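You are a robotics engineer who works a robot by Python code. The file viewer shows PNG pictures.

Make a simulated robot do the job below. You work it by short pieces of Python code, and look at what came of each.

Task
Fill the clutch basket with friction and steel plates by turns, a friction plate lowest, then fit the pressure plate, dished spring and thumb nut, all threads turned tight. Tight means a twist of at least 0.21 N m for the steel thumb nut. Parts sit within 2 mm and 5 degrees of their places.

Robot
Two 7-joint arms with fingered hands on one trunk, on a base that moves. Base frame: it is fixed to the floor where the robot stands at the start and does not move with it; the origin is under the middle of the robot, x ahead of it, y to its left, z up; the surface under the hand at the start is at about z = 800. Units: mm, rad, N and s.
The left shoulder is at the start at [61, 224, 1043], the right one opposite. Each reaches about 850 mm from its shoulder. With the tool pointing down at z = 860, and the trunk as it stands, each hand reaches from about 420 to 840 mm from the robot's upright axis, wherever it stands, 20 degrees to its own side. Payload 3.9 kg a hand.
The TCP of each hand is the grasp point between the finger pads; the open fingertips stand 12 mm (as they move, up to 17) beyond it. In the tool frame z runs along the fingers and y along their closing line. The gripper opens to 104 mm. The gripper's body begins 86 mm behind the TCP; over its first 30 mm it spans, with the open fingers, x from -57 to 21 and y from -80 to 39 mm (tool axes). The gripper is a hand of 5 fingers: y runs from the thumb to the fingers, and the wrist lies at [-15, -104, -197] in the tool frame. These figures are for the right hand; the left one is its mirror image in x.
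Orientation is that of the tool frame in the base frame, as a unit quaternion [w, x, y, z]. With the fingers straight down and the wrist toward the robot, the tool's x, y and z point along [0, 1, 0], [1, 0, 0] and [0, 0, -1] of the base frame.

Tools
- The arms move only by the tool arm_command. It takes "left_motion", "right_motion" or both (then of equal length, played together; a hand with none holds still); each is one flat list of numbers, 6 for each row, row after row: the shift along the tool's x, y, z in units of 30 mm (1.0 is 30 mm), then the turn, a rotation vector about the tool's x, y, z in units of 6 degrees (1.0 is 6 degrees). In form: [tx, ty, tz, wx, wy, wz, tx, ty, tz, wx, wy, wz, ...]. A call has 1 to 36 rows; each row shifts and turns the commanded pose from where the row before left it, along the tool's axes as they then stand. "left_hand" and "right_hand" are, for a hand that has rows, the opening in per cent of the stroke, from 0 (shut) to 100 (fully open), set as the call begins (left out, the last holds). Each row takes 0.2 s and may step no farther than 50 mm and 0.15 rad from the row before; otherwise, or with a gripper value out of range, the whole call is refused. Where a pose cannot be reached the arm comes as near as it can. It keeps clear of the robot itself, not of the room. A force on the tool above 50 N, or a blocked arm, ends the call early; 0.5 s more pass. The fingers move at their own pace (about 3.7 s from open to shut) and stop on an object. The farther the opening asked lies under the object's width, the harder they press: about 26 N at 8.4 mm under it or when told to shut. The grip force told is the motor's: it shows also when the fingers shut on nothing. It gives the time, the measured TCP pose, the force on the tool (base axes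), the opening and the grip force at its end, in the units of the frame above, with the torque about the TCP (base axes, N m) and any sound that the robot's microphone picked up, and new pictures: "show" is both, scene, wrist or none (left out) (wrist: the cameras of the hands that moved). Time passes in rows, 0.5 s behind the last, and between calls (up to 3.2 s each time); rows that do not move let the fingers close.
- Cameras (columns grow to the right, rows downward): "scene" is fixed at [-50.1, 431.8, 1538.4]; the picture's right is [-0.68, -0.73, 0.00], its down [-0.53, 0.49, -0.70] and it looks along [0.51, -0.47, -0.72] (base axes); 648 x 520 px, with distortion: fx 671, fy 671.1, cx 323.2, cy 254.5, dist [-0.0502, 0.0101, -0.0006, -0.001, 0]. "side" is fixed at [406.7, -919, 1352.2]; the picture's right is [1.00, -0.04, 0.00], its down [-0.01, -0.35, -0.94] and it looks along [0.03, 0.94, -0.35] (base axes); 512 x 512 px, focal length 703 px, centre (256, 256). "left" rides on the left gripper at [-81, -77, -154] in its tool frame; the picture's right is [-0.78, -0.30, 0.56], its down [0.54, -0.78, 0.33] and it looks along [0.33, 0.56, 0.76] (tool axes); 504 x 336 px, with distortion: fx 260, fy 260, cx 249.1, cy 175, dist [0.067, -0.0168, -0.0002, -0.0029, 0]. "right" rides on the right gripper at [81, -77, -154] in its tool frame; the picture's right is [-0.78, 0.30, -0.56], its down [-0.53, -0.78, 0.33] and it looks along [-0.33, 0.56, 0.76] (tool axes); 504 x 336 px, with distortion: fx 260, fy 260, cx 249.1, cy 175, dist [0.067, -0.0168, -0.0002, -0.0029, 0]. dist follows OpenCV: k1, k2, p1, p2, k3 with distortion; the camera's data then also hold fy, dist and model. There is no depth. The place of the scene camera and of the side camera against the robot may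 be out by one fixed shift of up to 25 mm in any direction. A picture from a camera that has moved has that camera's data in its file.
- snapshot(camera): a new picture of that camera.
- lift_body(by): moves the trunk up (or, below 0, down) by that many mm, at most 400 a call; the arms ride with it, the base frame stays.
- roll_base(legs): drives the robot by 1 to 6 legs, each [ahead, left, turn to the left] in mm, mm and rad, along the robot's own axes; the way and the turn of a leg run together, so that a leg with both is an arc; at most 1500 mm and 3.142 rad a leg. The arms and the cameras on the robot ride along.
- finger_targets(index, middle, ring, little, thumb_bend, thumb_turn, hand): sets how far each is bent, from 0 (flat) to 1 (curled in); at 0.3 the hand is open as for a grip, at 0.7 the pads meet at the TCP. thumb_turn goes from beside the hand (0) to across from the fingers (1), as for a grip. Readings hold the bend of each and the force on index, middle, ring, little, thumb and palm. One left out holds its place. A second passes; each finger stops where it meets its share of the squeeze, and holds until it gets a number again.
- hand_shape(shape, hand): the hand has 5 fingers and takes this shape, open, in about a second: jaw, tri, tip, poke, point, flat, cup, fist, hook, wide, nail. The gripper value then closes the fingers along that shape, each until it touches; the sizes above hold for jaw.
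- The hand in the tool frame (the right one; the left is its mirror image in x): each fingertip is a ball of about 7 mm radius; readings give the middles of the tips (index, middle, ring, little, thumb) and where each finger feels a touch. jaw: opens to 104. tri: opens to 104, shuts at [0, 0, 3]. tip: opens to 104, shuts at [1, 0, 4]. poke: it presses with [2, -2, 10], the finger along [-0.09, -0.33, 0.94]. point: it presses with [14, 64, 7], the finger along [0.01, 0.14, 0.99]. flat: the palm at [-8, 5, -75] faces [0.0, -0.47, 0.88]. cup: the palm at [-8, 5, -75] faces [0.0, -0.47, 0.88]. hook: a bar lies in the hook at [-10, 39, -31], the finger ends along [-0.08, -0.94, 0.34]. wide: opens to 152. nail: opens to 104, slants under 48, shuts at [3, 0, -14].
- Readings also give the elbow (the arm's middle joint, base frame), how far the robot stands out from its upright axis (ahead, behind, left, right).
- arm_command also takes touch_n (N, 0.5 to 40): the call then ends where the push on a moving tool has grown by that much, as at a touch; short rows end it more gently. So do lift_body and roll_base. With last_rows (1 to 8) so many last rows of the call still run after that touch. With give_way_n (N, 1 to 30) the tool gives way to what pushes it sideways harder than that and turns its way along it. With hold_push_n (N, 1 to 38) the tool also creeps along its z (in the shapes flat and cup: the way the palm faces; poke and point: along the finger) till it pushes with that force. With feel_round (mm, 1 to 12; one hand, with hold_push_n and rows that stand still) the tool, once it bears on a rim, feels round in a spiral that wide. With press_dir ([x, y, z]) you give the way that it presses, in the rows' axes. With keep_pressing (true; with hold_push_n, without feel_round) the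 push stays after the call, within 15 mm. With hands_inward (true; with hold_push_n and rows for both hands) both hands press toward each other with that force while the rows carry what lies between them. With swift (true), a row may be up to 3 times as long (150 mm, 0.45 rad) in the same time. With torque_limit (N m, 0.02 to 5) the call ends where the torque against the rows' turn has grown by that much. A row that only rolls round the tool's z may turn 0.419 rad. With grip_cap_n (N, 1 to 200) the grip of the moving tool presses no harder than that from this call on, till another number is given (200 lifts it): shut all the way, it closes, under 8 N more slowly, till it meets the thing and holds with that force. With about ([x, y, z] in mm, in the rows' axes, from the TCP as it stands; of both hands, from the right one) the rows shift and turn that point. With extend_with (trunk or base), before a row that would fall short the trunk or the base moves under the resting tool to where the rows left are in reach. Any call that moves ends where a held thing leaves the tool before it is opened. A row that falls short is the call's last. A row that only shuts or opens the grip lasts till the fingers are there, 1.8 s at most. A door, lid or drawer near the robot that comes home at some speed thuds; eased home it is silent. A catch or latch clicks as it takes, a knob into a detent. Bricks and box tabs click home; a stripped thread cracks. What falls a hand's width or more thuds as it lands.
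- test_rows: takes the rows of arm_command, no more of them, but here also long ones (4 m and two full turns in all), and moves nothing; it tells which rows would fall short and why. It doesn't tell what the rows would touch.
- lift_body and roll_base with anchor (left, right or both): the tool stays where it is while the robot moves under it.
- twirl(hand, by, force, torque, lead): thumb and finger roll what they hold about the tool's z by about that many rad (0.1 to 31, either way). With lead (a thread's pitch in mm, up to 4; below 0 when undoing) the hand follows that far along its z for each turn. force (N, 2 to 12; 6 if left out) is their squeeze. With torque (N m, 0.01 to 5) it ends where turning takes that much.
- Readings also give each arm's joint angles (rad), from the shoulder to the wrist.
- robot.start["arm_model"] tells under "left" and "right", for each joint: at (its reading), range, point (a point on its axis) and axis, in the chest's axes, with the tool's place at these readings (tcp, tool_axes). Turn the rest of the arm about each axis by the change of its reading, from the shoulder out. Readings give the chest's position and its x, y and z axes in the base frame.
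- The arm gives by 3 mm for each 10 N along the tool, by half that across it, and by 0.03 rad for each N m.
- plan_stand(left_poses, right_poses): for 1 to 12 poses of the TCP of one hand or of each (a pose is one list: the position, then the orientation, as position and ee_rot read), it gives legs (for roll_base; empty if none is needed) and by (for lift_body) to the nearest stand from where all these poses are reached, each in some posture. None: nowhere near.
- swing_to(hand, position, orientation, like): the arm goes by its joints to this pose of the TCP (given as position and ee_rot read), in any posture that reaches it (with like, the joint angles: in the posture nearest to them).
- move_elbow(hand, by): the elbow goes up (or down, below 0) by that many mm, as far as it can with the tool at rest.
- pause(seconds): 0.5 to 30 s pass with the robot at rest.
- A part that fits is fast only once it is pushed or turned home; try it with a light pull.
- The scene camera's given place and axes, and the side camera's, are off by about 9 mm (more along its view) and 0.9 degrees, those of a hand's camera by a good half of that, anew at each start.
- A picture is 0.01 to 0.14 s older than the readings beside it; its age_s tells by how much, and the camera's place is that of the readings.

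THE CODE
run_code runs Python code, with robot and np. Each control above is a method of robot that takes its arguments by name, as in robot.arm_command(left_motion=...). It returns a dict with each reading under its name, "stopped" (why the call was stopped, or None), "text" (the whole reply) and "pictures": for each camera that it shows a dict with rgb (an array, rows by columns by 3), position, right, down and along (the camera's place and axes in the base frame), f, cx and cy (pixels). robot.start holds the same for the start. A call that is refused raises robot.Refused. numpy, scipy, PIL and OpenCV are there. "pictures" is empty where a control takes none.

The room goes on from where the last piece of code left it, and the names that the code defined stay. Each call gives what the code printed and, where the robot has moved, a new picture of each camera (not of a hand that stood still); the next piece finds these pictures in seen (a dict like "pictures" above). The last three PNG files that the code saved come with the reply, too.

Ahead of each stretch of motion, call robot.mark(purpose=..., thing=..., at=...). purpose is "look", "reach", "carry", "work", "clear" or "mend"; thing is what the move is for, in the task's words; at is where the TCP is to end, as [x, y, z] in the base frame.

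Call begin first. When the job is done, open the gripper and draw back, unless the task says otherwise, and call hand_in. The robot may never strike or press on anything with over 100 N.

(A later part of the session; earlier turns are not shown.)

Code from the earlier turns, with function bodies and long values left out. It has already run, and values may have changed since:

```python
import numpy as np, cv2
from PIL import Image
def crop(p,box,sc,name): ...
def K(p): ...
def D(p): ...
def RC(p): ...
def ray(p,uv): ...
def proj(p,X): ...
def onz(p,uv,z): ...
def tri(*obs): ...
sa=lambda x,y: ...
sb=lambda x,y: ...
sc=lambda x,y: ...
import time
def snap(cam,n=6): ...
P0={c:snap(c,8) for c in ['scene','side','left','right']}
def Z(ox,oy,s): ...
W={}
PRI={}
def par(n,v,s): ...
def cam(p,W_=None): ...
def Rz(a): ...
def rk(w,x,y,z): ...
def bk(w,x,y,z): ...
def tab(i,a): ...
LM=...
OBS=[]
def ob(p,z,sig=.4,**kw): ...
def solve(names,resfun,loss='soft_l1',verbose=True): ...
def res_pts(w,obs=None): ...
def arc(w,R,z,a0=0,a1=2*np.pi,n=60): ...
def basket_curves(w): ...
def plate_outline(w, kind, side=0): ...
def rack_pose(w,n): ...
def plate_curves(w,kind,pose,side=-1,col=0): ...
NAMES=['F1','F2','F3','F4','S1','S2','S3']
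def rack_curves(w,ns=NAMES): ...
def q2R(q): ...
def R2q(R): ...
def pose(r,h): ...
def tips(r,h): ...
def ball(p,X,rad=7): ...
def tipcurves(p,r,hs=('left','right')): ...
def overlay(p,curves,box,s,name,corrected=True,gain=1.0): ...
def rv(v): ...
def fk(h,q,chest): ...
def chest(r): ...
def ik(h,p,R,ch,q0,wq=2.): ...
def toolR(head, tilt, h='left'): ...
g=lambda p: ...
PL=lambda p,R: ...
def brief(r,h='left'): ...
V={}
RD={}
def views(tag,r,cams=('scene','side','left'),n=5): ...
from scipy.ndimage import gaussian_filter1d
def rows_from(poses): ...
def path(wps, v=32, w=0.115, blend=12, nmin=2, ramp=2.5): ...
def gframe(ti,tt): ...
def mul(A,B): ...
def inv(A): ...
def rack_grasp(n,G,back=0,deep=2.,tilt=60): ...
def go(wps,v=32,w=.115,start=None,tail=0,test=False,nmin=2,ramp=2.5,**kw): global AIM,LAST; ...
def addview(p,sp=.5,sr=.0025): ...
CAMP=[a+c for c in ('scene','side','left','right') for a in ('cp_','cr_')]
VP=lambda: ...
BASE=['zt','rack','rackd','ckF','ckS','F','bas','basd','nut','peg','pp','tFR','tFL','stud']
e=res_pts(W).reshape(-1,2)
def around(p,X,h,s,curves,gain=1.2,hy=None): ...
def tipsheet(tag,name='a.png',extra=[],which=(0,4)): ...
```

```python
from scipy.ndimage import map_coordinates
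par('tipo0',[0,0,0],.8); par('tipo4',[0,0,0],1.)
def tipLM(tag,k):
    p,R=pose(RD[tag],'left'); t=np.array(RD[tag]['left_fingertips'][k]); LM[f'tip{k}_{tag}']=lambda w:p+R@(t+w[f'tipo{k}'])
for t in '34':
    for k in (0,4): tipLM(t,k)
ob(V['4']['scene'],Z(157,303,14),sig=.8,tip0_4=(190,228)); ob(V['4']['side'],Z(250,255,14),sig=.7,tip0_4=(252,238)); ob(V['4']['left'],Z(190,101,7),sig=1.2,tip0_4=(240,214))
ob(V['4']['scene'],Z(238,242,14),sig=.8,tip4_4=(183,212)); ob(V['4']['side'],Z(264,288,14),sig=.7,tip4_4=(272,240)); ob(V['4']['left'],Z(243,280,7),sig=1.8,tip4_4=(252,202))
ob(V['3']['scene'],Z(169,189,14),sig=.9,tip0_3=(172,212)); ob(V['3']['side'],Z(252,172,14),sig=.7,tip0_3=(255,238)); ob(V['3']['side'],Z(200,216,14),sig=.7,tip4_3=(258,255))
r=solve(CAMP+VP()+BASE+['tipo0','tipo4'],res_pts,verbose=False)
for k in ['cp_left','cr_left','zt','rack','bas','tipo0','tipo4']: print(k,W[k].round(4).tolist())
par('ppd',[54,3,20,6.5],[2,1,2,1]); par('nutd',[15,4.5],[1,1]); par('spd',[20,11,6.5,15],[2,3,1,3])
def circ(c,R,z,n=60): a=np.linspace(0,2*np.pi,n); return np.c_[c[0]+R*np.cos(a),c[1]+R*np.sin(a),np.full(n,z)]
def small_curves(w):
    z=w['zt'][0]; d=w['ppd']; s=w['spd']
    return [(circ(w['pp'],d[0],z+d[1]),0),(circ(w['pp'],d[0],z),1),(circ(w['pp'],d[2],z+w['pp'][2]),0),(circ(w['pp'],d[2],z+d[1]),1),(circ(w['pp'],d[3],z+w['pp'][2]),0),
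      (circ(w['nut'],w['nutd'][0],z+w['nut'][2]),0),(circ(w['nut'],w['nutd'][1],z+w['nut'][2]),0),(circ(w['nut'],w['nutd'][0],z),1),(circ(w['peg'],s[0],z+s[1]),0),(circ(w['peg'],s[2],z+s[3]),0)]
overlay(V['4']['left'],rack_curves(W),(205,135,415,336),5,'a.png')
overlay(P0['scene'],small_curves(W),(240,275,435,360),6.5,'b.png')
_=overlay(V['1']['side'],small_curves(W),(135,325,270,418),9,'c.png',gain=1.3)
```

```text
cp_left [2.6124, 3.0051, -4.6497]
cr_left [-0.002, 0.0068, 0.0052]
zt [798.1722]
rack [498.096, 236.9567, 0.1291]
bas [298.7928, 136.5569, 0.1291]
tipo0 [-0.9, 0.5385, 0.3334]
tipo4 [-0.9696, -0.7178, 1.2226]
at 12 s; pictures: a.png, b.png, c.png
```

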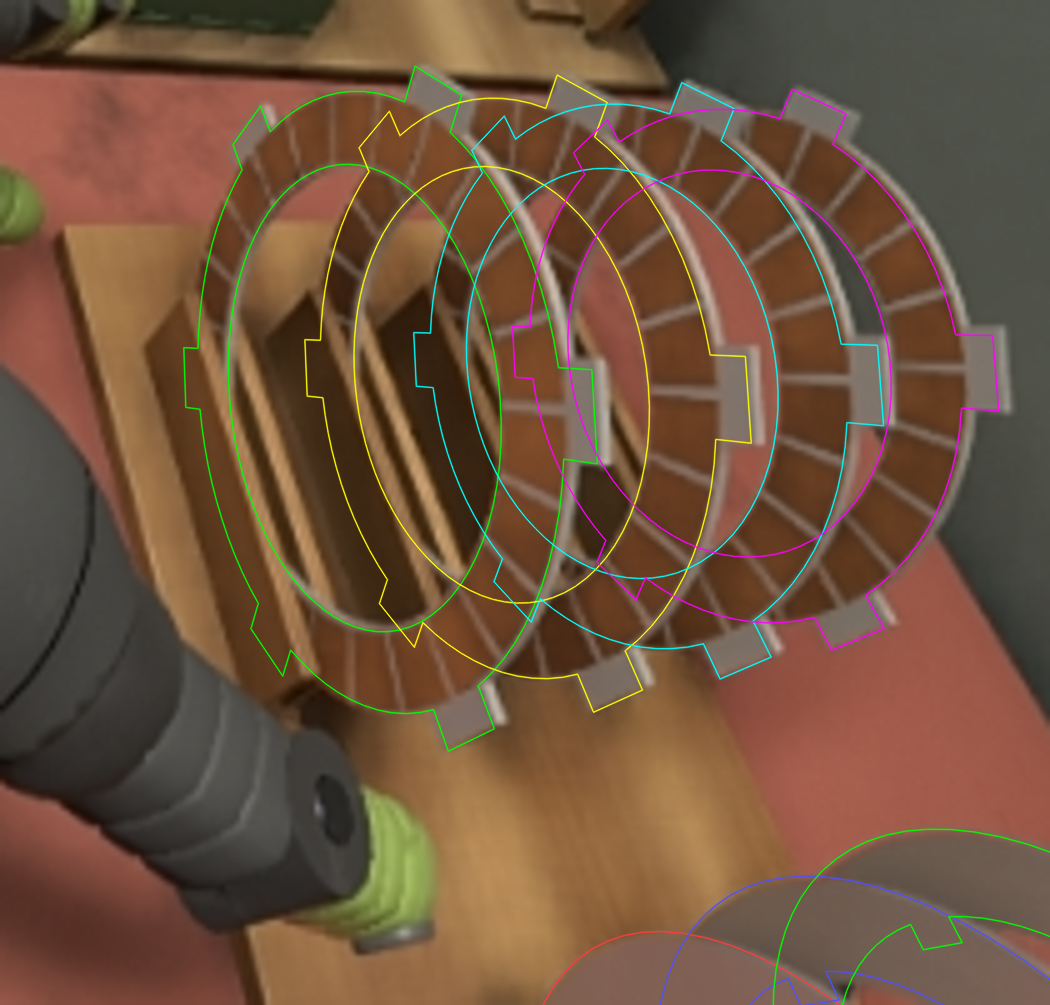

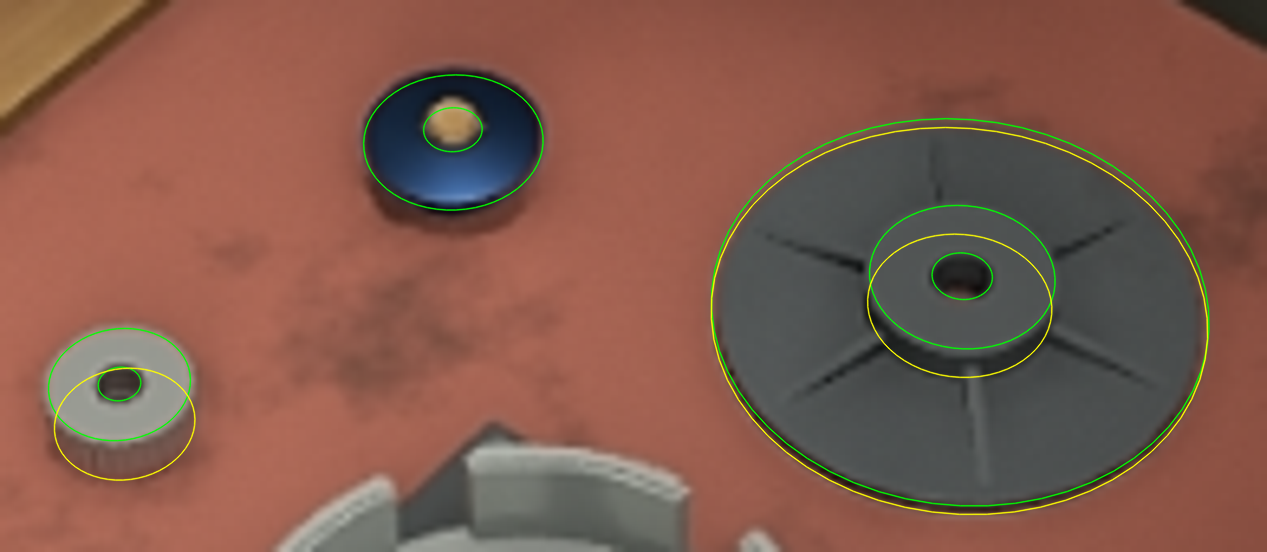

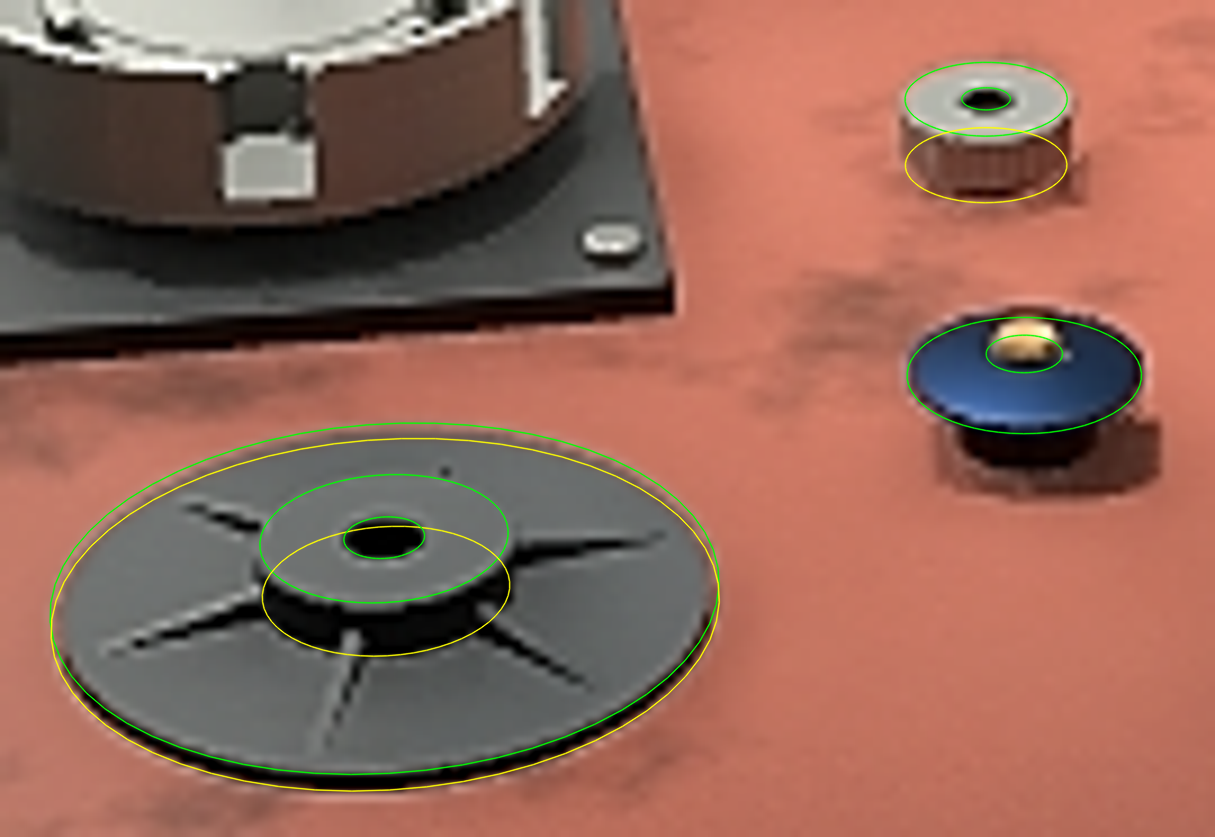

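```python
from scipy.spatial import cKDTree
def eA(R,z,a0,a1,n):
    a=a0+(a1-a0)*(np.arange(n)+.5)/n; return np.c_[R*np.cos(a),R*np.sin(a),np.full(n,z),-np.sin(a),np.cos(a),0*a]
def eL(A,B,n):
    A=np.array(A,float);B=np.array(B,float); t=(np.arange(n)+.5)/n; d=(B-A)/np.linalg.norm(B-A); return np.c_[A+np.outer(t,B-A),np.tile(d,(n,1))]
def eT(E,ps): return np.c_[E[:,:3]@ps[1].T+ps[0],E[:,3:]@ps[1].T]
R6=[Rz(k*np.pi/3) for k in range(6)]
def six(E): return np.vstack([eT(E,(0,R)) for R in R6])
_pc={}
def plate_E(w,kind):
    key=(kind,)+tuple(w['fd' if kind=='F' else 'sd'])
    if key in _pc: return _pc[key]
    Ro,Ri,Rt,tw,th=key[1:]; Rb=Ro if kind=='F' else Ri; Rc=Ri if kind=='F' else Ro; d=np.arcsin(tw/2/Rb); L=[]
    for z in (-th/2,th/2):
        L+=[eA(Rb,z,d,np.pi/3-d,12),eA(Rc,z,0,np.pi/3,14),eL([Rt,-tw/2,z],[Rt,tw/2,z],4)]+[eL([Rb*np.cos(d),s*tw/2,z],[Rt,s*tw/2,z],5)[1:4] for s in(-1,1)]
    if len(_pc)>200:_pc.clear()
    _pc[key]=six(np.vstack(L)); return _pc[key]
def box_E(lo,hi,n=(10,10,0)):
    L=[]
    for ax in range(3):
        if n[ax]==0: continue
        o=[i for i in range(3) if i!=ax]
        for a in (lo,hi):
            for b in (lo,hi):
                A=np.zeros(3);A[o[0]]=a[o[0]];A[o[1]]=b[o[1]];Bq=A.copy();A[ax]=lo[ax];Bq[ax]=hi[ax];L.append(eL(A,Bq,n[ax]))
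    return np.vstack(L)
RK=lambda w:(rk(w,0,0,0),Rz(w['rack'][2])); BK=lambda w:(bk(w,0,0,0),Rz(w['bas'][2]))
par('bk',[55.5,59.5,22,47,15.5,np.radians(30)],[1,1,2,2,1,.03]); par('hub',[34.5,38.5,38,9.5,np.radians(30)],[1,1,2,1,.05]); par('bkb',17.5,2)
def basket_E(w):
    Ri,Ro,zf,zt,sw,ph=w['bk']; L=[]
    for R in (Ri,Ro):
        d=np.arcsin(sw/2/R); L+=[eA(R,zt-(2 if R==Ri else 0),d,np.pi/3-d,12)]+[eL([R*np.cos(d),s*sw/2,zf],[R*np.cos(d),s*sw/2,zt-3],6) for s in(-1,1)]
        L.append(eA(R,zf,d,np.pi/3-d,10) if R==Ri else eA(R,zf,-d,d,4))
    L.append(eA(Ro,w['bkb'][0],0,np.pi/3,8))
    r0,r1,zh,gw,hp=w['hub']; d=np.arcsin(gw/2/r1)
    H=[eA(r1,zh,d,np.pi/3-d,10),eA(r1,zf,d,np.pi/3-d,8),eA(r0,zh,-d,d,3)]+[eL([r1*np.cos(d),s*gw/2,zf],[r1*np.cos(d),s*gw/2,zh],4) for s in(-1,1)]+[eL([r0,s*gw/2,zh],[r1*np.cos(d),s*gw/2,zh],2) for s in(-1,1)]
    return eT(np.vstack([eT(six(np.vstack(L)),(0,Rz(ph))),eT(six(np.vstack(H)),(0,Rz(hp)))]),BK(w))
def base_E(w): h=w['basd'][0]; return eT(box_E([-h,-h,0],[h,h,w['basd'][1]],(24,24,0)),BK(w))
def board_E(w): d=w['rackd']; return eT(box_E([0,-d[1],-d[2]],[d[0],0,0],(16,36,0)),RK(w))
def cheeks(w):
    L=[]
    for i in range(4):
        for o in (0,8.5): x=w['ckF'][0]+32*i+o; L.append(([x,w['ckF'][2],0],[x+4,w['ckF'][1],w['ckF'][3]]))
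    for i in range(3):
        for o in (0,7.5): x=w['ckS'][0]+32*i+o; L.append(([x,w['ckS'][2],0],[x+4,w['ckS'][1],w['ckF'][3]]))
    return L
def cheek_E(w): return eT(np.vstack([box_E(a,b,(0,20,5)) for a,b in cheeks(w)]),RK(w))
C2=2*np.pi
def pp_E(w): d=w['ppd'];h=w['pp'][2]; return np.vstack([eA(d[0],0,0,C2,60),eA(d[0],d[1],0,C2,60),eA(d[2],h,0,C2,30),eA(d[2],d[1],0,C2,30),eA(d[3],h,0,C2,14),eA(d[3],0,0,C2,14)])
def nut_E(w): d=w['nutd'];h=w['nut'][2]; return np.vstack([eA(d[0],h,0,C2,30),eA(d[1],h,0,C2,12)])
def sp_E(w): d=w['spd']; return np.vstack([eA(d[0],0,0,C2,40)])
at=lambda w,n,z=0:(np.r_[w[n][:2],w['zt'][0]+z],np.eye(3))
KIND={**{n:n[0] for n in NAMES},'PP':'P','SP':'D','NUT':'N'}
def part_E(w,kind): return plate_E(w,kind) if kind in 'FS' else dict(P=pp_E,D=sp_E,N=nut_E)[kind](w)
HOME={**{n:(lambda w,n=n:rack_pose(w,n)) for n in NAMES},'PP':lambda w:at(w,'pp'),'NUT':lambda w:at(w,'nut'),'SP':lambda w:at(w,'peg',w['spd'][1])}
STATE=dict(HOME)
def groups(state):
    G={'basket':basket_E,'base':base_E,'board':board_E,'cheek':cheek_E}
    for n,f in state.items(): G[n]=lambda w,n=n,f=f:eT(part_E(w,KIND[n]),f(w))
    return G
def inside(w,state,Pw,m=.2):
    out=np.zeros(len(Pw),bool)
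    Q=(Pw-BK(w)[0])@BK(w)[1]; r=np.hypot(Q[:,0],Q[:,1]); z=Q[:,2]
    out|=(np.abs(Q[:,:2]).max(1)<w['basd'][0]-m)&(z<w['basd'][1]-m)
    i=np.where((r<61)&(z<75))[0]; r=r[i];z=z[i];a=np.arctan2(Q[i,1],Q[i,0])
    Ri,Ro,zf,zt,sw,ph=w['bk']; r0,r1,zh,gw,hp=w['hub']; lat=lambda p:np.abs(r*np.sin((a-p+np.pi/6)%(np.pi/3)-np.pi/6))
    out[i]|=((r<Ro-m)&(z>w['bkb'][0]+m)&((z<zf-m)|((r>Ri+m)&(z<zt-m-np.clip(Ri+2-r,0,2))&(lat(ph)>sw/2+m))))|((z<zh-m)&((r<r0-m)|((r<r1-m)&(lat(hp)>gw/2+m))))|((r<7)&(z<w['stud'][0]+1))
    Q=(Pw-RK(w)[0])@RK(w)[1]; i=np.where((Q[:,0]>0)&(Q[:,0]<132)&(Q[:,2]<23))[0]; Q=Q[i]
    for lo,hi in cheeks(w)+[([0,-w['rackd'][1],-9],[w['rackd'][0],0,0])]: out[i]|=((Q>np.array(lo)+m)&(Q<np.array(hi)-m)).all(1)
    for n,f in state.items():
        c,R=f(w); zz=(Pw-c)@R[:,2]; i=np.where(np.abs(zz)<16)[0]; Q=(Pw[i]-c)@R; r=np.hypot(Q[:,0],Q[:,1]); z=Q[:,2]; k=KIND[n]
        if k in 'FS':
            Ro,Ri,Rt,tw,th=w['fd' if k=='F' else 'sd']; a=np.arctan2(Q[:,1],Q[:,0]); t=lat(0)<tw/2-m
            out[i]|=(np.abs(z)<th/2-m)&(((r<Ro-m)&(r>Ri+m))|(t&(r<max(Ro,Rt)-m)&(r>min(Ri,Rt+.2)+m)))
        if k=='P': d=w['ppd']; out[i]|=(z>m)&(r>d[3]+m)&(((r<d[0]-m)&(z<d[1]-m))|((r<d[2]-m)&(z<w['pp'][2]-m)))
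        if k=='N': out[i]|=(z>m)&(z<w['nut'][2]-m)&(r<w['nutd'][0]-m)&(r>w['nutd'][1]+m)
        if k=='D': out[i]|=(z>0)&(z<(w['spd'][0]-r)*.3-m)
    return out
def seg_dist(c,X,A,B):
    # least distance between sight lines c->X and the segment A-B
    best=np.full(len(X),1e9); d=X-c; L2=(d*d).sum(1)
    for t in np.linspace(0,1,14):
        Q=A+t*(B-A); s=np.clip(d@(Q-c)/L2,0,1); best=np.minimum(best,np.linalg.norm(c+d*s[:,None]-Q,axis=1))
    return best
def caps(r,h='left',arm=True):
    p,R=pose(r,h); sx=np.array([-1,1,1]) if h=='left' else np.ones(3); T=tips(r,h); t=lambda v:p+R@(sx*np.array(v,float)); C=[]
    for k,x in enumerate([10,-10,-28,-45]):
        m=t([x,28,-68]); pip=(m+T[k])/2+R@[0,12,-3]; C+=[(m,pip,13),(pip,T[k],10)]
    tb=t([0,-30,-90]); C+=[(tb,(tb+T[4])/2,17),((tb+T[4])/2,T[4],11)]
    if arm:
        J=fk(h,r[h+'_joint angles'],chest(r))[2]; wr=t([-15,-104,-197]); el=np.array(r[h+'_elbow'])
        C+=[(t([0,15,-80]),t([-5,-60,-135]),32),(t([-35,15,-80]),t([-25,-60,-135]),32),(t([-15,-60,-135]),wr,48),(wr,el,55),(el,J[1],70),(t([81,-77,-164]),t([20,-80,-165]),26)]
    return C
HMASK=np.zeros((336,504),np.uint8); cv2.fillPoly(HMASK,[np.array([(0,195),(80,157),(140,118),(185,118),(195,165),(175,190),(150,260),(112,336),(0,336)])],1)
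def visible(p,r,state,X):
    q=cam(p); c=q['position']; uv=proj(q,X); H,Wd=p['rgb'].shape[:2]; d=c-X; L=np.linalg.norm(d,axis=1); d/=L[:,None]
    ok=(uv[:,0]>3)&(uv[:,0]<Wd-4)&(uv[:,1]>3)&(uv[:,1]<H-4)&(-(d@q['along'])>.55)
    hand=p['name'] in('left','right')
    for h in ([p['name']] if hand else ['left','right']):
        for A,Bq,rr in caps(r,h,not hand): ok&=seg_dist(c,X,A,Bq)>rr
    if hand:
        u=np.clip(uv.round().astype(int),0,[503,335]); ok&=HMASK[u[:,1],u[:,0] if p['name']=='left' else 503-u[:,0]]==0
    ts=np.r_[np.arange(.4,10,.4),np.arange(10,220,1.1)]; i=np.where(ok)[0]
    if len(i):
        Pw=X[i,None]+d[i,None]*np.minimum(ts[None,:],L[i,None])[:,:,None]; ok[i]&=~inside(W,state,Pw.reshape(-1,3)).reshape(len(i),-1).any(1)
    return ok
def match(p,r,state,use=None,win=2.,iso=1.9,thr=7):
    G=groups(state); Es={n:f(W) for n,f in G.items()}; E=np.vstack(list(Es.values())); gid=np.concatenate([[k]*len(e) for k,e in enumerate(Es.values())]); lid=np.concatenate([np.arange(len(e)) for e in Es.values()])
    q=cam(p); ok=visible(p,r,state,E[:,:3]); E=E[ok];gid=gid[ok];lid=lid[ok]
    uv=proj(q,E[:,:3]); t=proj(q,E[:,:3]+E[:,3:])-uv; tl=np.linalg.norm(t,axis=1); t/=tl[:,None]; n=np.c_[-t[:,1],t[:,0]]
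    good=np.ones(len(E),bool)
    for i,nb in enumerate(cKDTree(uv).query_ball_point(uv,5)):
        dv=uv[nb]-uv[i]; dn=np.abs(dv@n[i]); dt=np.abs(dv@t[i]); D3=E[nb,:3]-E[i,:3]; off=np.linalg.norm(D3-np.outer(D3@E[i,3:],E[i,3:]),axis=1)
        good[i]=not((dn<iso)&(dn>.25)&(dt<max(1.2,2.2*tl[i]))&(off>1.0)&(np.abs(t[nb]@t[i])>.8)).any()
    s=np.arange(-win-1,win+1.01,.2); prof=0
    for o in (-.6,0,.6):
        U=uv[:,None]+n[:,None]*s[None,:,None]+o*t[:,None]
        prof=prof+np.stack([map_coordinates(p['f32'][:,:,k],[U[...,1],U[...,0]],order=3,mode='nearest') for k in range(3)],-1)/3
    g=np.linalg.norm(gaussian_filter1d(prof,2,axis=1,order=1,mode='nearest'),axis=2)/.2
    pk=(g[:,1:-1]>g[:,:-2])&(g[:,1:-1]>=g[:,2:])&(np.abs(s[1:-1])<win); sc_=np.where(pk,g[:,1:-1]*np.exp(-(s[1:-1]/win)**2),0); j=sc_.argmax(1)+1; I=np.arange(len(E))
    gm=g[I,j]; off=s[j]+.2*.5*(g[I,j-1]-g[I,j+1])/(g[I,j-1]-2*gm+g[I,j+1]-1e-9); good&=(sc_.max(1)>0)&(gm>thr)&(gm>.55*g.max(1))
    M=[]
    for k,(nm,f) in enumerate(G.items()):
        m=good&(gid==k)
        if m.any() and nm!='cheek' and (use is None or nm in use): M.append(dict(p=p,g=nm,f=f,i=lid[m],uv=uv[m]+n[m]*off[m,None],n=n[m],s=np.sqrt(.3**2+(5/gm[m])**2)))
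    return M
def res_edges(w,M):
    cs={};es={};out=[]
    for m in M:
        p=m['p']
        if id(p) not in cs: cs[id(p)]=cam(p,w)
        key=(m['g'],id(m['f'].__defaults__[1]) if m['f'].__defaults__ else 0)
        if key not in es: es[key]=m['f'](w)
        out.append(((proj(cs[id(p)],es[key][m['i'],:3])-m['uv'])*m['n']).sum(1)/m['s'])
    return np.concatenate(out)
def solve(names,resfun,verbose=True,iters=6,c=1.3):
    sz=[len(W[n]) for n in names]; idx=np.r_[0,np.cumsum(sz)]
    def unpack(x):
        w=dict(W)
        for i,n in enumerate(names): w[n]=PRI[n][0]+x[idx[i]:idx[i+1]]*PRI[n][1]
        return w
    x=np.concatenate([(W[n]-PRI[n][0])/PRI[n][1] for n in names]); I=np.eye(len(x))
    for it in range(iters):
        e=resfun(unpack(x))
        if it%3==0 and (it==0 or np.abs(dx).max()>.05): J=np.array([(resfun(unpack(x+1e-4*I[k]))-e)/1e-4 for k in range(len(x))]).T
        dx=np.zeros(len(x))
        for _ in range(6):
            wt=1/(1+((e+J@dx)/c)**2); Hh=J.T@(J*wt[:,None])+I; dx=-np.linalg.solve(Hh,J.T@(wt*e)+x)
        x=x+dx
    W.update(unpack(x)); sd=np.sqrt(np.diag(np.linalg.inv(Hh)))
    if verbose:
        for i,n in enumerate(names):
            if verbose is True or n in verbose: print(n,np.round(W[n],4).tolist(),'+-',np.round(sd[idx[i]:idx[i+1]]*PRI[n][1],4).tolist())
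def report(M):
    d={}
    for m in M:
        e=res_edges(W,[m])*m['s']; d.setdefault(m['p'].get('vid',m['p']['name']),[]).append(f"{m['g']}:{len(e)}/{np.median(np.abs(e)):.2f}")
    for k,v in d.items(): print(k,' '.join(v))
CAL=[('0','scene'),('4','scene'),('1','side'),('0','left'),('0','right'),('2','left'),('3','left'),('4','left')]
ALL=lambda:CAMP+VP()+BASE+['tipo0','tipo4','bk','hub','bkb','fd','sd','ppd','nutd','spd']+['p'+n for n in NAMES]
t0=time.time()
for it,win in enumerate((2.2,1.6,1.3)):
    M0=sum([match(V[t][c],RD[t],HOME,win=win) for t,c in CAL],[])
    solve(ALL(),lambda w:np.r_[res_pts(w),res_edges(w,M0)],verbose=it==2,iters=3); print(time.time()-t0)
report(M0)
```

```text
10.830334186553955
21.290841102600098
cp_scene [-7.9344, 6.6597, -8.0753] +- [1.4225, 0.7094, 1.2439]
cr_scene [-0.0091, 0.0121, -0.0017] +- [0.0005, 0.0016, 0.0016]
cp_side [7.122, 4.4621, 7.331] +- [2.3825, 0.9284, 1.6441]
cr_side [-0.0014, -0.0, 0.0041] +- [0.0006, 0.0021, 0.0009]
cp_left [2.7641, 2.9322, -3.3753] +- [0.4527, 0.4941, 0.9159]
cr_left [-0.0023, 0.0068, 0.0004] +- [0.0014, 0.0016, 0.002]
cp_right [0.777, -2.3337, -6.8944] +- [1.6007, 1.7052, 1.3637]
cr_right [0.0043, -0.0019, -0.0058] +- [0.0027, 0.0026, 0.0028]
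vp_0left [-1.1191, -0.9798, -0.0254] +- [0.6542, 0.6403, 0.3373]
vr_0left [0.0001, 0.0014, 0.0001] +- [0.0016, 0.0015, 0.0013]
vp_0right [-0.5847, 0.9654, 0.1317] +- [1.7428, 1.7455, 0.4952]
vr_0right [0.0008, -0.0003, -0.001] +- [0.0023, 0.0023, 0.0023]
vp_2left [-0.4331, -0.5294, 0.3121] +- [0.4386, 0.4416, 0.3661]
vr_2left [-0.0008, -0.0006, 0.0001] +- [0.0015, 0.0014, 0.0013]
vp_3left [0.0595, -0.0721, -0.0695] +- [0.3626, 0.3781, 0.3113]
vr_3left [0.0009, 0.0007, -0.0004] +- [0.0014, 0.0014, 0.0013]
vp_4left [-0.1727, 0.3722, -0.637] +- [0.4028, 0.411, 0.3871]
vr_4left [-0.0007, -0.0003, 0.0004] +- [0.0018, 0.0015, 0.0013]
zt [798.7596] +- [0.7406]
rack [497.9601, 237.759, 0.1248] +- [0.5833, 0.5787, 0.0022]
rackd [129.7048, 288.9059, 6.9096] +- [0.2078, 0.3956, 0.0942]
ckF [11.7859, -33.155, -112.1359, 22.7626] +- [0.1848, 0.2457, 0.2494, 0.2804]
ckS [28.4582, -176.659, -256.1013] +- [0.2039, 0.3222, 0.4618]
F [19.2785, 32.0597, -72.6865, 56.0625, 56.753] +- [0.1885, 0.0885, 0.1361, 0.2165, 0.1216]
bas [299.1173, 137.8573, 0.1235] +- [0.5738, 0.5789, 0.0022]
basd [69.8024, 6.4661, 59.9061, 11.1527] +- [0.0996, 0.1148, 0.1421, 0.4112]
nut [433.0042, 132.4762, 13.228] +- [0.5257, 0.5346, 0.1228]
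peg [437.6903, 34.4178, 19.8251] +- [0.56, 0.5593, 0.5708]
pp [332.773, -18.8622, 12.8228] +- [0.6446, 0.5964, 0.1398]
tFR [786.1632, -71.6118] +- [1.017, 1.0861]
tFL [735.2974, 321.9403] +- [0.9902, 1.0841]
stud [72.7784] +- [0.5931]
tipo0 [-0.9002, 0.5423, 0.469] +- [0.5554, 0.5865, 0.6494]
tipo4 [-0.9085, -0.1127, 0.6819] +- [0.6642, 0.6644, 0.7333]
bk [55.0322, 59.4944, 23.2473, 48.1472, 16.059, 0.5237] +- [0.0801, 0.0849, 0.1285, 0.131, 0.0956, 0.0011]
hub [33.8424, 38.7393, 38.0866, 9.1752, 0.5218] +- [0.0844, 0.0612, 0.1282, 0.0986, 0.0015]
bkb [18.2652] +- [0.1663]
fd [53.3787, 40.5463, 59.1404, 14.4799, 2.8655] +- [0.0771, 0.0612, 0.0911, 0.063, 0.0412]
sd [53.1044, 39.4642, 35.5741, 7.9333, 1.8434] +- [0.079, 0.0668, 0.0715, 0.117, 0.1713]
ppd [53.1569, 2.7483, 20.4827, 6.4827] +- [0.0893, 0.144, 0.0702, 0.1033]
nutd [15.7141, 4.9745] +- [0.0492, 0.0803]
spd [19.8391, 12.9443, 6.5, 15.0] +- [0.0489, 0.121, 1.0, 3.0]
pF1 [18.3773, -72.655, 55.7182, 0.033, 0.0, -0.0013] +- [0.0884, 0.1192, 0.1411, 0.0012, 0.0009, 0.0013]
pF2 [50.2667, -72.6425, 55.8477, 0.0324, -0.0011, -0.0004] +- [0.1135, 0.1171, 0.1412, 0.0013, 0.001, 0.0013]
pF3 [82.471, -72.6729, 55.6695, 0.0343, -0.0019, -0.0017] +- [0.1479, 0.1173, 0.1432, 0.0016, 0.0013, 0.0014]
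pF4 [114.3996, -72.671, 55.7894, 0.0355, -0.0016, -0.0018] +- [0.1875, 0.1193, 0.1508, 0.0018, 0.0015, 0.0015]
pS1 [34.0466, -216.4178, 52.4413, 0.0295, 0.0, -0.0027] +- [0.1314, 0.2972, 0.1411, 0.0019, 0.0014, 0.0024]
pS2 [65.9675, -216.4147, 52.4657, 0.0316, -0.0001, -0.0017] +- [0.1583, 0.2971, 0.1436, 0.0026, 0.0018, 0.0025]
pS3 [98.0485, -216.403, 52.5281, 0.031, 0.0026, 0.0014] +- [0.1878, 0.2974, 0.1448, 0.0028, 0.0018, 0.003]
31.11966323852539
scene basket:322/0.07 base:43/0.06 board:116/0.08 F1:87/0.30 F2:79/0.32 F3:84/0.20 F4:43/0.15 S1:86/0.10 S2:76/0.09 S3:87/0.11 PP:95/0.13 NUT:42/0.07 SP:40/0.11 basket:356/0.08 base:92/0.06 board:54/0.10 F1:77/0.30 F2:79/0.32 F3:84/0.22 F4:83/0.16 S1:84/0.09 S2:85/0.07 S3:80/0.12
side basket:282/0.15 base:85/0.14 board:60/0.16 F1:50/0.18 F2:55/0.19 F3:50/0.15 F4:50/0.30 S1:46/0.13 S2:39/0.21 S3:60/0.17 PP:95/0.17 NUT:42/0.10 SP:40/0.11
0left base:24/0.09 board:45/0.29 F1:125/0.13 F2:83/0.18 F3:77/0.23 F4:81/0.15 S1:26/0.14 S2:36/0.12 S3:51/0.08 NUT:23/0.08
0right board:11/0.10 F1:73/0.17 F2:81/0.20 F3:96/0.25 F4:112/0.23 S1:48/0.23 S2:36/0.15 S3:70/0.15 NUT:9/0.16 SP:40/0.12
2left basket:246/0.10 base:26/0.12 board:27/0.26 F1:47/0.23 F2:56/0.22 F3:69/0.34 F4:82/0.11 S1:43/0.12 S2:55/0.15 S3:71/0.09 PP:120/0.11 NUT:42/0.07 SP:40/0.07
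3left base:8/0.20 board:85/0.09 F1:80/0.16 F2:69/0.18 F3:74/0.16 F4:72/0.09 S1:85/0.10 S2:74/0.09 S3:70/0.10 NUT:4/0.28
4left base:1/0.09 board:34/0.10 F1:147/0.23 F2:123/0.17 F3:85/0.13 F4:45/0.22 S1:4/0.06 S2:7/0.11 S3:15/0.13 NUT:5/0.10
at 12 s; pictures: none, as the robot has not moved
```

```python
GF=gframe([-9.4,76.8,-6.2],[-1.1,-55.3,3])
g=rack_grasp('F1',GF,deep=1.5); print(g[0])
r=go([g],v=12,grip_cap_n=8); brief(r); views('5',r)
tipsheet('5',extra=rack_curves(W,['F1']))
c,Rp=rack_pose(W,'F1'); print((tips(r,'left')-c)@Rp)
```

```text
[526.36 156.87 856.27]
rows 7 err [-0.16 -0.47  0.53] [ 0.35  0.09 -0.04]
t 13.9 stopped None
  position [526.2, 156.4, 856.8]
  ee_rot [0.5, -0.062, 0.864, -0.012]
  wrist_force [0.8, 0.8, 0.2]
  ft_torque [0.01, 0.0, 0.04]
  gripper_width 128.2
  finger_force 0.1
  bend [0.13, 0.11, 0.3, 0.3, 0.25, 0.97]
  finger forces [0.0, 0.0, 0.0, 0.0, 0.1, 0.0]
  fingertips [[-8.1, 81.3, -9.1], [11.2, 89.4, -7.0], [28.4, 59.8, -0.1], [43.0, 56.7, -18.5], [-0.8, -61.9, 1.3]]
  joint angles [0.531, 0.56, -0.616, 1.468, -0.349, -1.286, 2.674]
  elbow [77.4, 160.7, 955.1]
  * left joints allow a turn about the tool's z of [3.665, -3.665]
0 scene (138, 302, 168, 332)
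0 side (273, 268, 303, 298)
0 left (190, 101, 250, 161)
4 scene (216, 241, 246, 271)
4 side (292, 302, 322, 332)
4 left (248, 280, 308, 340)
[[ 70.47   0.25  -1.9 ]
 [ 77.32 -18.34  -8.96]
 [ 46.42 -34.32 -12.  ]
 [ 43.74 -38.22 -35.21]
 [-73.29   0.45  -0.78]]
at 14 s; pictures: scene, left, side, a.png
```

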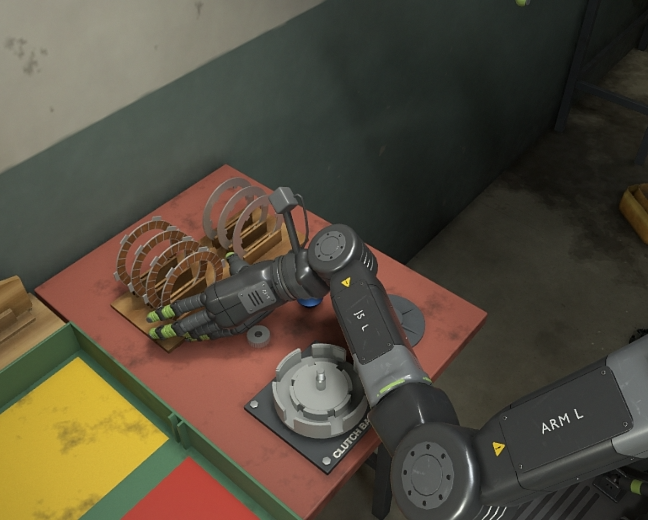

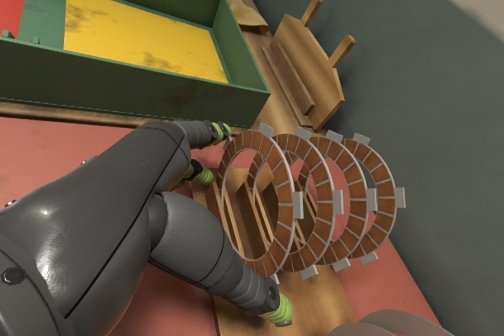

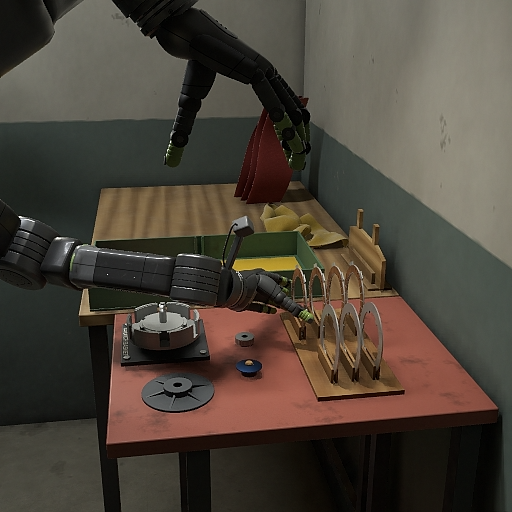

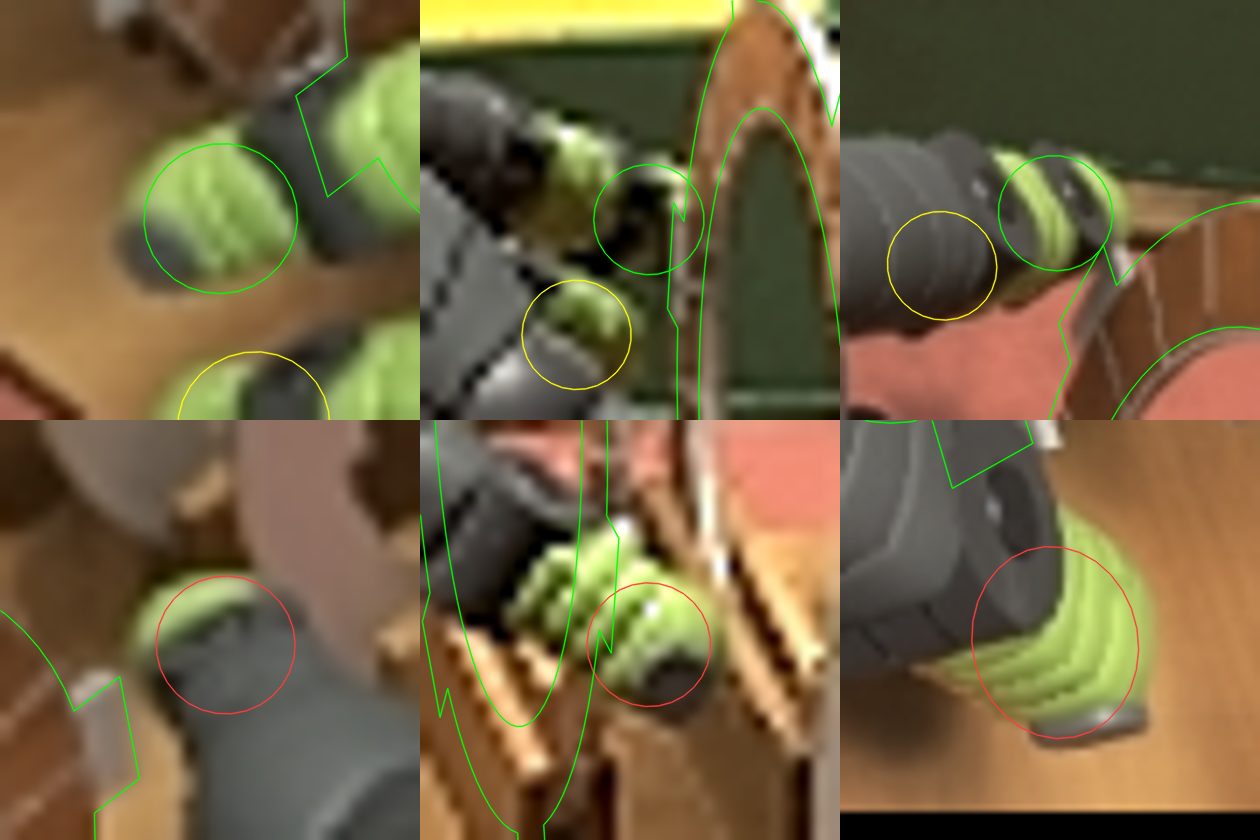

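```python
r=robot.finger_targets(hand='left',index=.24,thumb_bend=.40); LAST=r; brief(r); views('6',r)
tipsheet('6',extra=rack_curves(W,['F1']))
print((tips(r,'left')-c)@Rp)
Image.fromarray(np.hstack([overlay(V[t]['left'],rack_curves(W,['F1']) if t!='4' else [],(190,110,320,336),3.5,None) for t in '456'])).save('b.png')
```

```text
t 15.2 stopped None
  position [525.8, 157.8, 856.1]
  ee_rot [0.497, -0.066, 0.865, -0.012]
  wrist_force [-1.9, 2.3, 0.7]
  ft_torque [0.06, -0.02, 0.09]
  gripper_width 122.3
  finger_force 1.4
  bend [0.19, 0.11, 0.3, 0.3, 0.11, 0.98]
  finger forces [3.4, 0.0, 0.1, 0.0, 0.0, 0.0]
  fingertips [[-6.7, 73.0, -4.3], [11.2, 89.4, -7.0], [28.4, 59.8, -0.1], [43.0, 56.7, -18.5], [0.1, -63.9, 0.3]]
  joint angles [0.532, 0.559, -0.614, 1.466, -0.344, -1.297, 2.669]
  elbow [79.3, 160.3, 951.8]
  * left_mean force [-1.66, 1.7, 0.8]
  * left_touch [[-8.5, 64.6, -8.0], None, None, None, None]
  * right_mean force [-0.31, 0.21, -0.12]
0 scene (141, 299, 171, 329)
0 side (276, 271, 306, 301)
0 left (196, 113, 256, 173)
4 scene (217, 242, 247, 272)
4 side (292, 303, 322, 333)
4 left (249, 286, 309, 346)
[[ 63.26  -3.56   0.72]
 [ 78.65 -19.32  -9.84]
 [ 47.67 -35.16 -12.78]
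 [ 44.82 -38.9  -36.  ]
 [-73.82  -0.17  -1.9 ]]
at 15 s; pictures: scene, left, side, a.png, b.png
```

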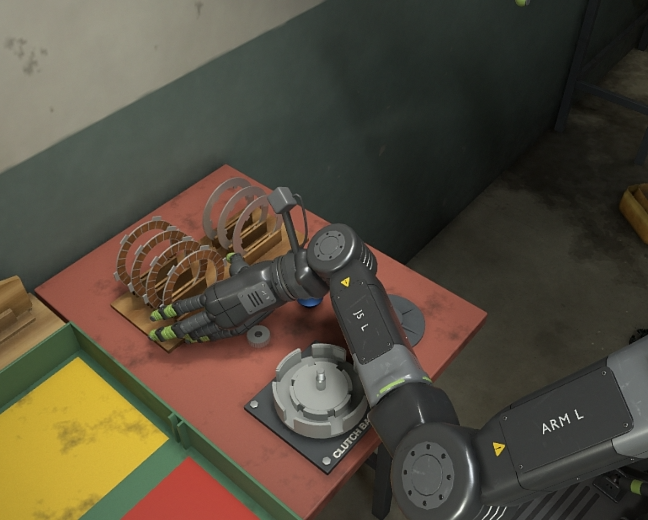

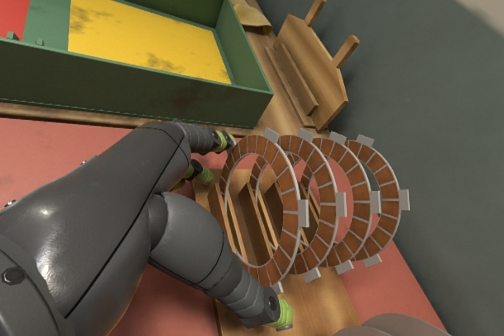

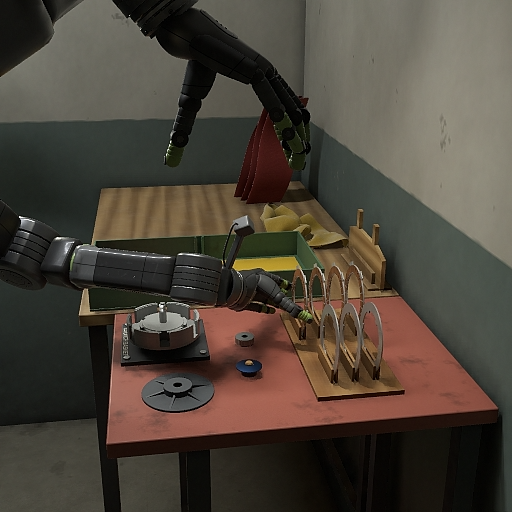

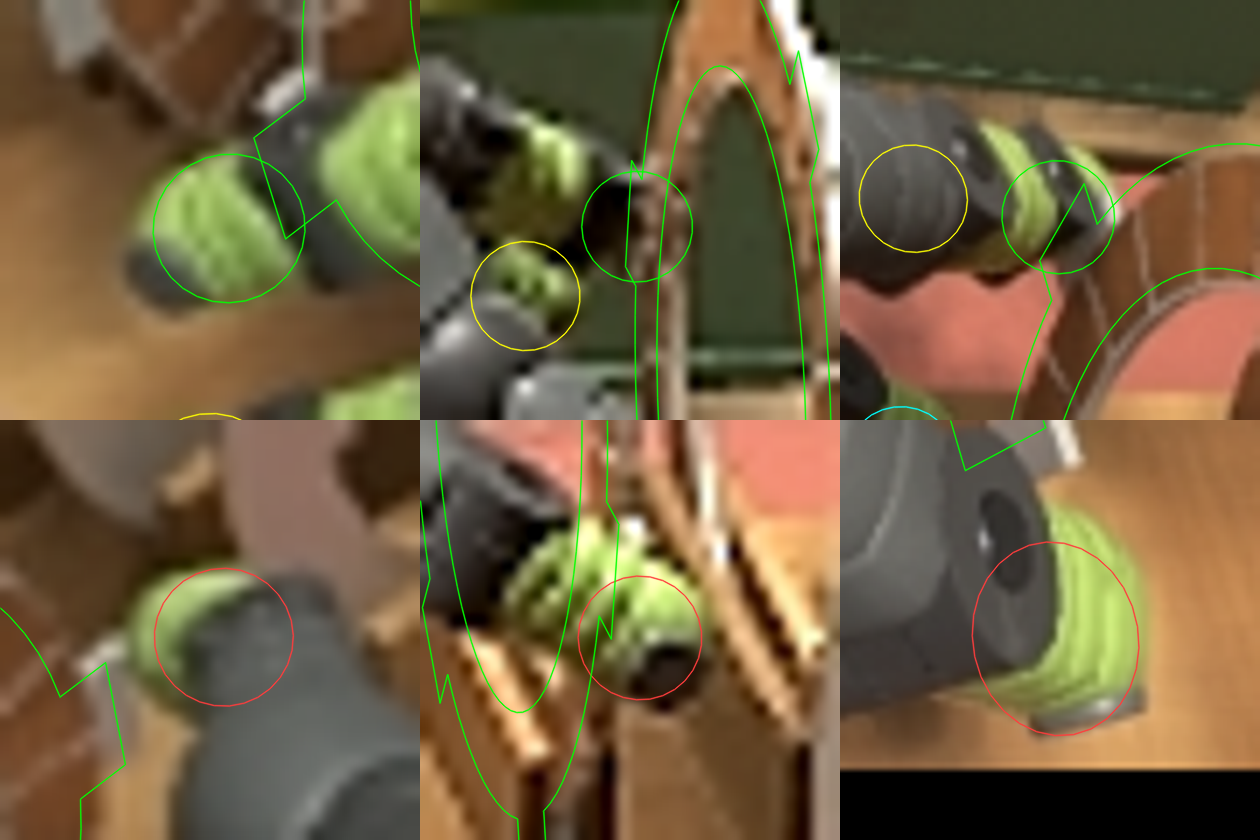

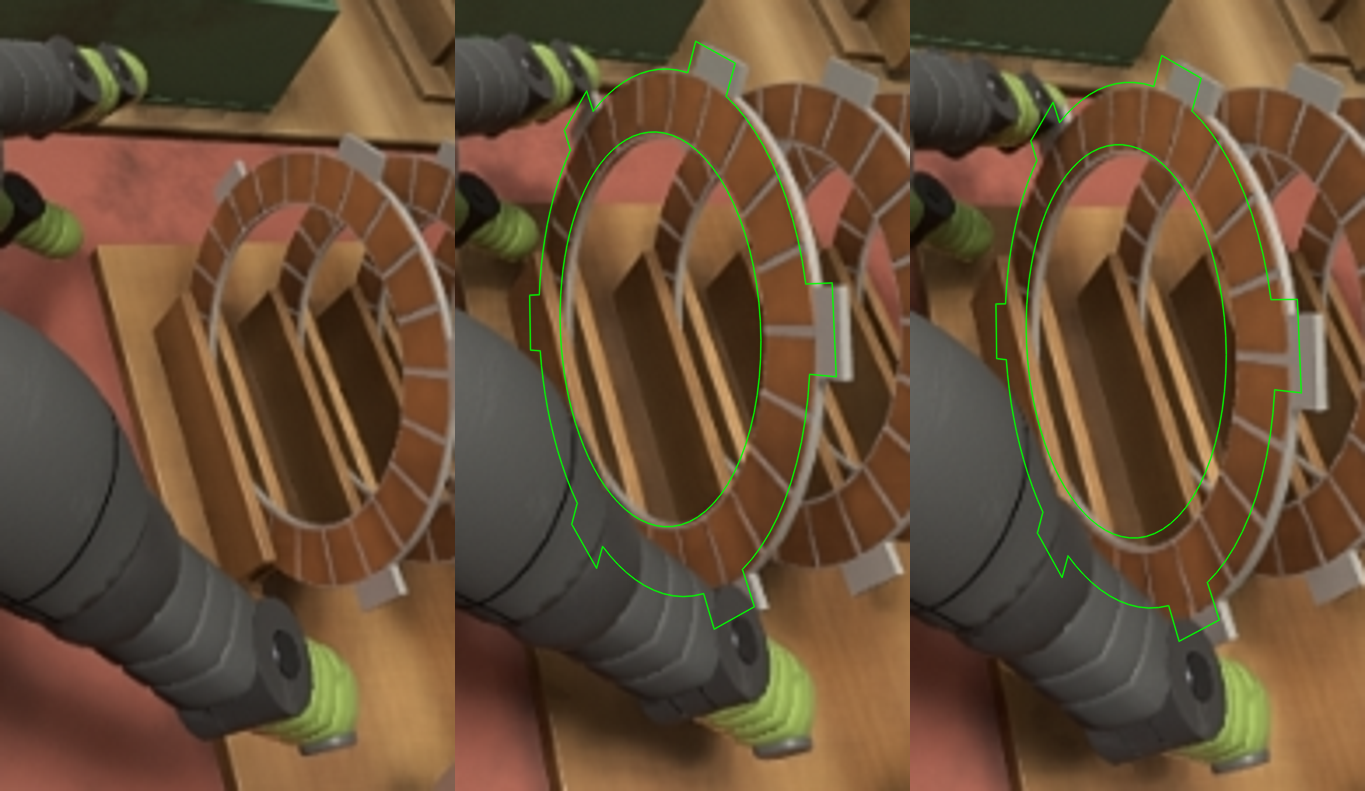

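```python
r=robot.finger_targets(hand='left',thumb_bend=.40,thumb_turn=1.0); LAST=r; brief(r); views('7',r)
print((tips(r,'left')-c)@Rp)
Image.fromarray(np.hstack([overlay(V[t]['left'],[],(190,110,320,336),3.5,None) for t in '567'])).save('b.png')
```

```text
t 16.0 stopped None
  position [525.8, 157.5, 856.3]
  ee_rot [0.497, -0.066, 0.865, -0.012]
  wrist_force [-2.6, 2.7, 0.8]
  ft_torque [0.07, 0.0, 0.13]
  gripper_width 121.3
  finger_force 1.2
  bend [0.19, 0.11, 0.3, 0.3, 0.08, 0.99]
  finger forces [3.6, 0.0, 0.0, 0.0, 0.0, 0.0]
  fingertips [[-6.7, 73.0, -4.3], [11.2, 89.4, -7.0], [28.4, 59.8, -0.1], [43.0, 56.7, -18.5], [2.5, -63.6, -0.7]]
  joint angles [0.532, 0.559, -0.614, 1.466, -0.344, -1.297, 2.669]
  elbow [79.3, 160.3, 951.8]
  * left_mean force [-2.05, 2.84, 1.01]
  * left_touch [[-8.2, 64.8, -7.7], None, None, None, None]
  * right_mean force [-0.24, 0.16, 0.0]
[[ 62.96  -3.36   0.68]
 [ 78.36 -19.12  -9.88]
 [ 47.37 -34.96 -12.83]
 [ 44.52 -38.7  -36.05]
 [-73.9   -1.62  -3.96]]
at 16 s; pictures: scene, side, b.png
```

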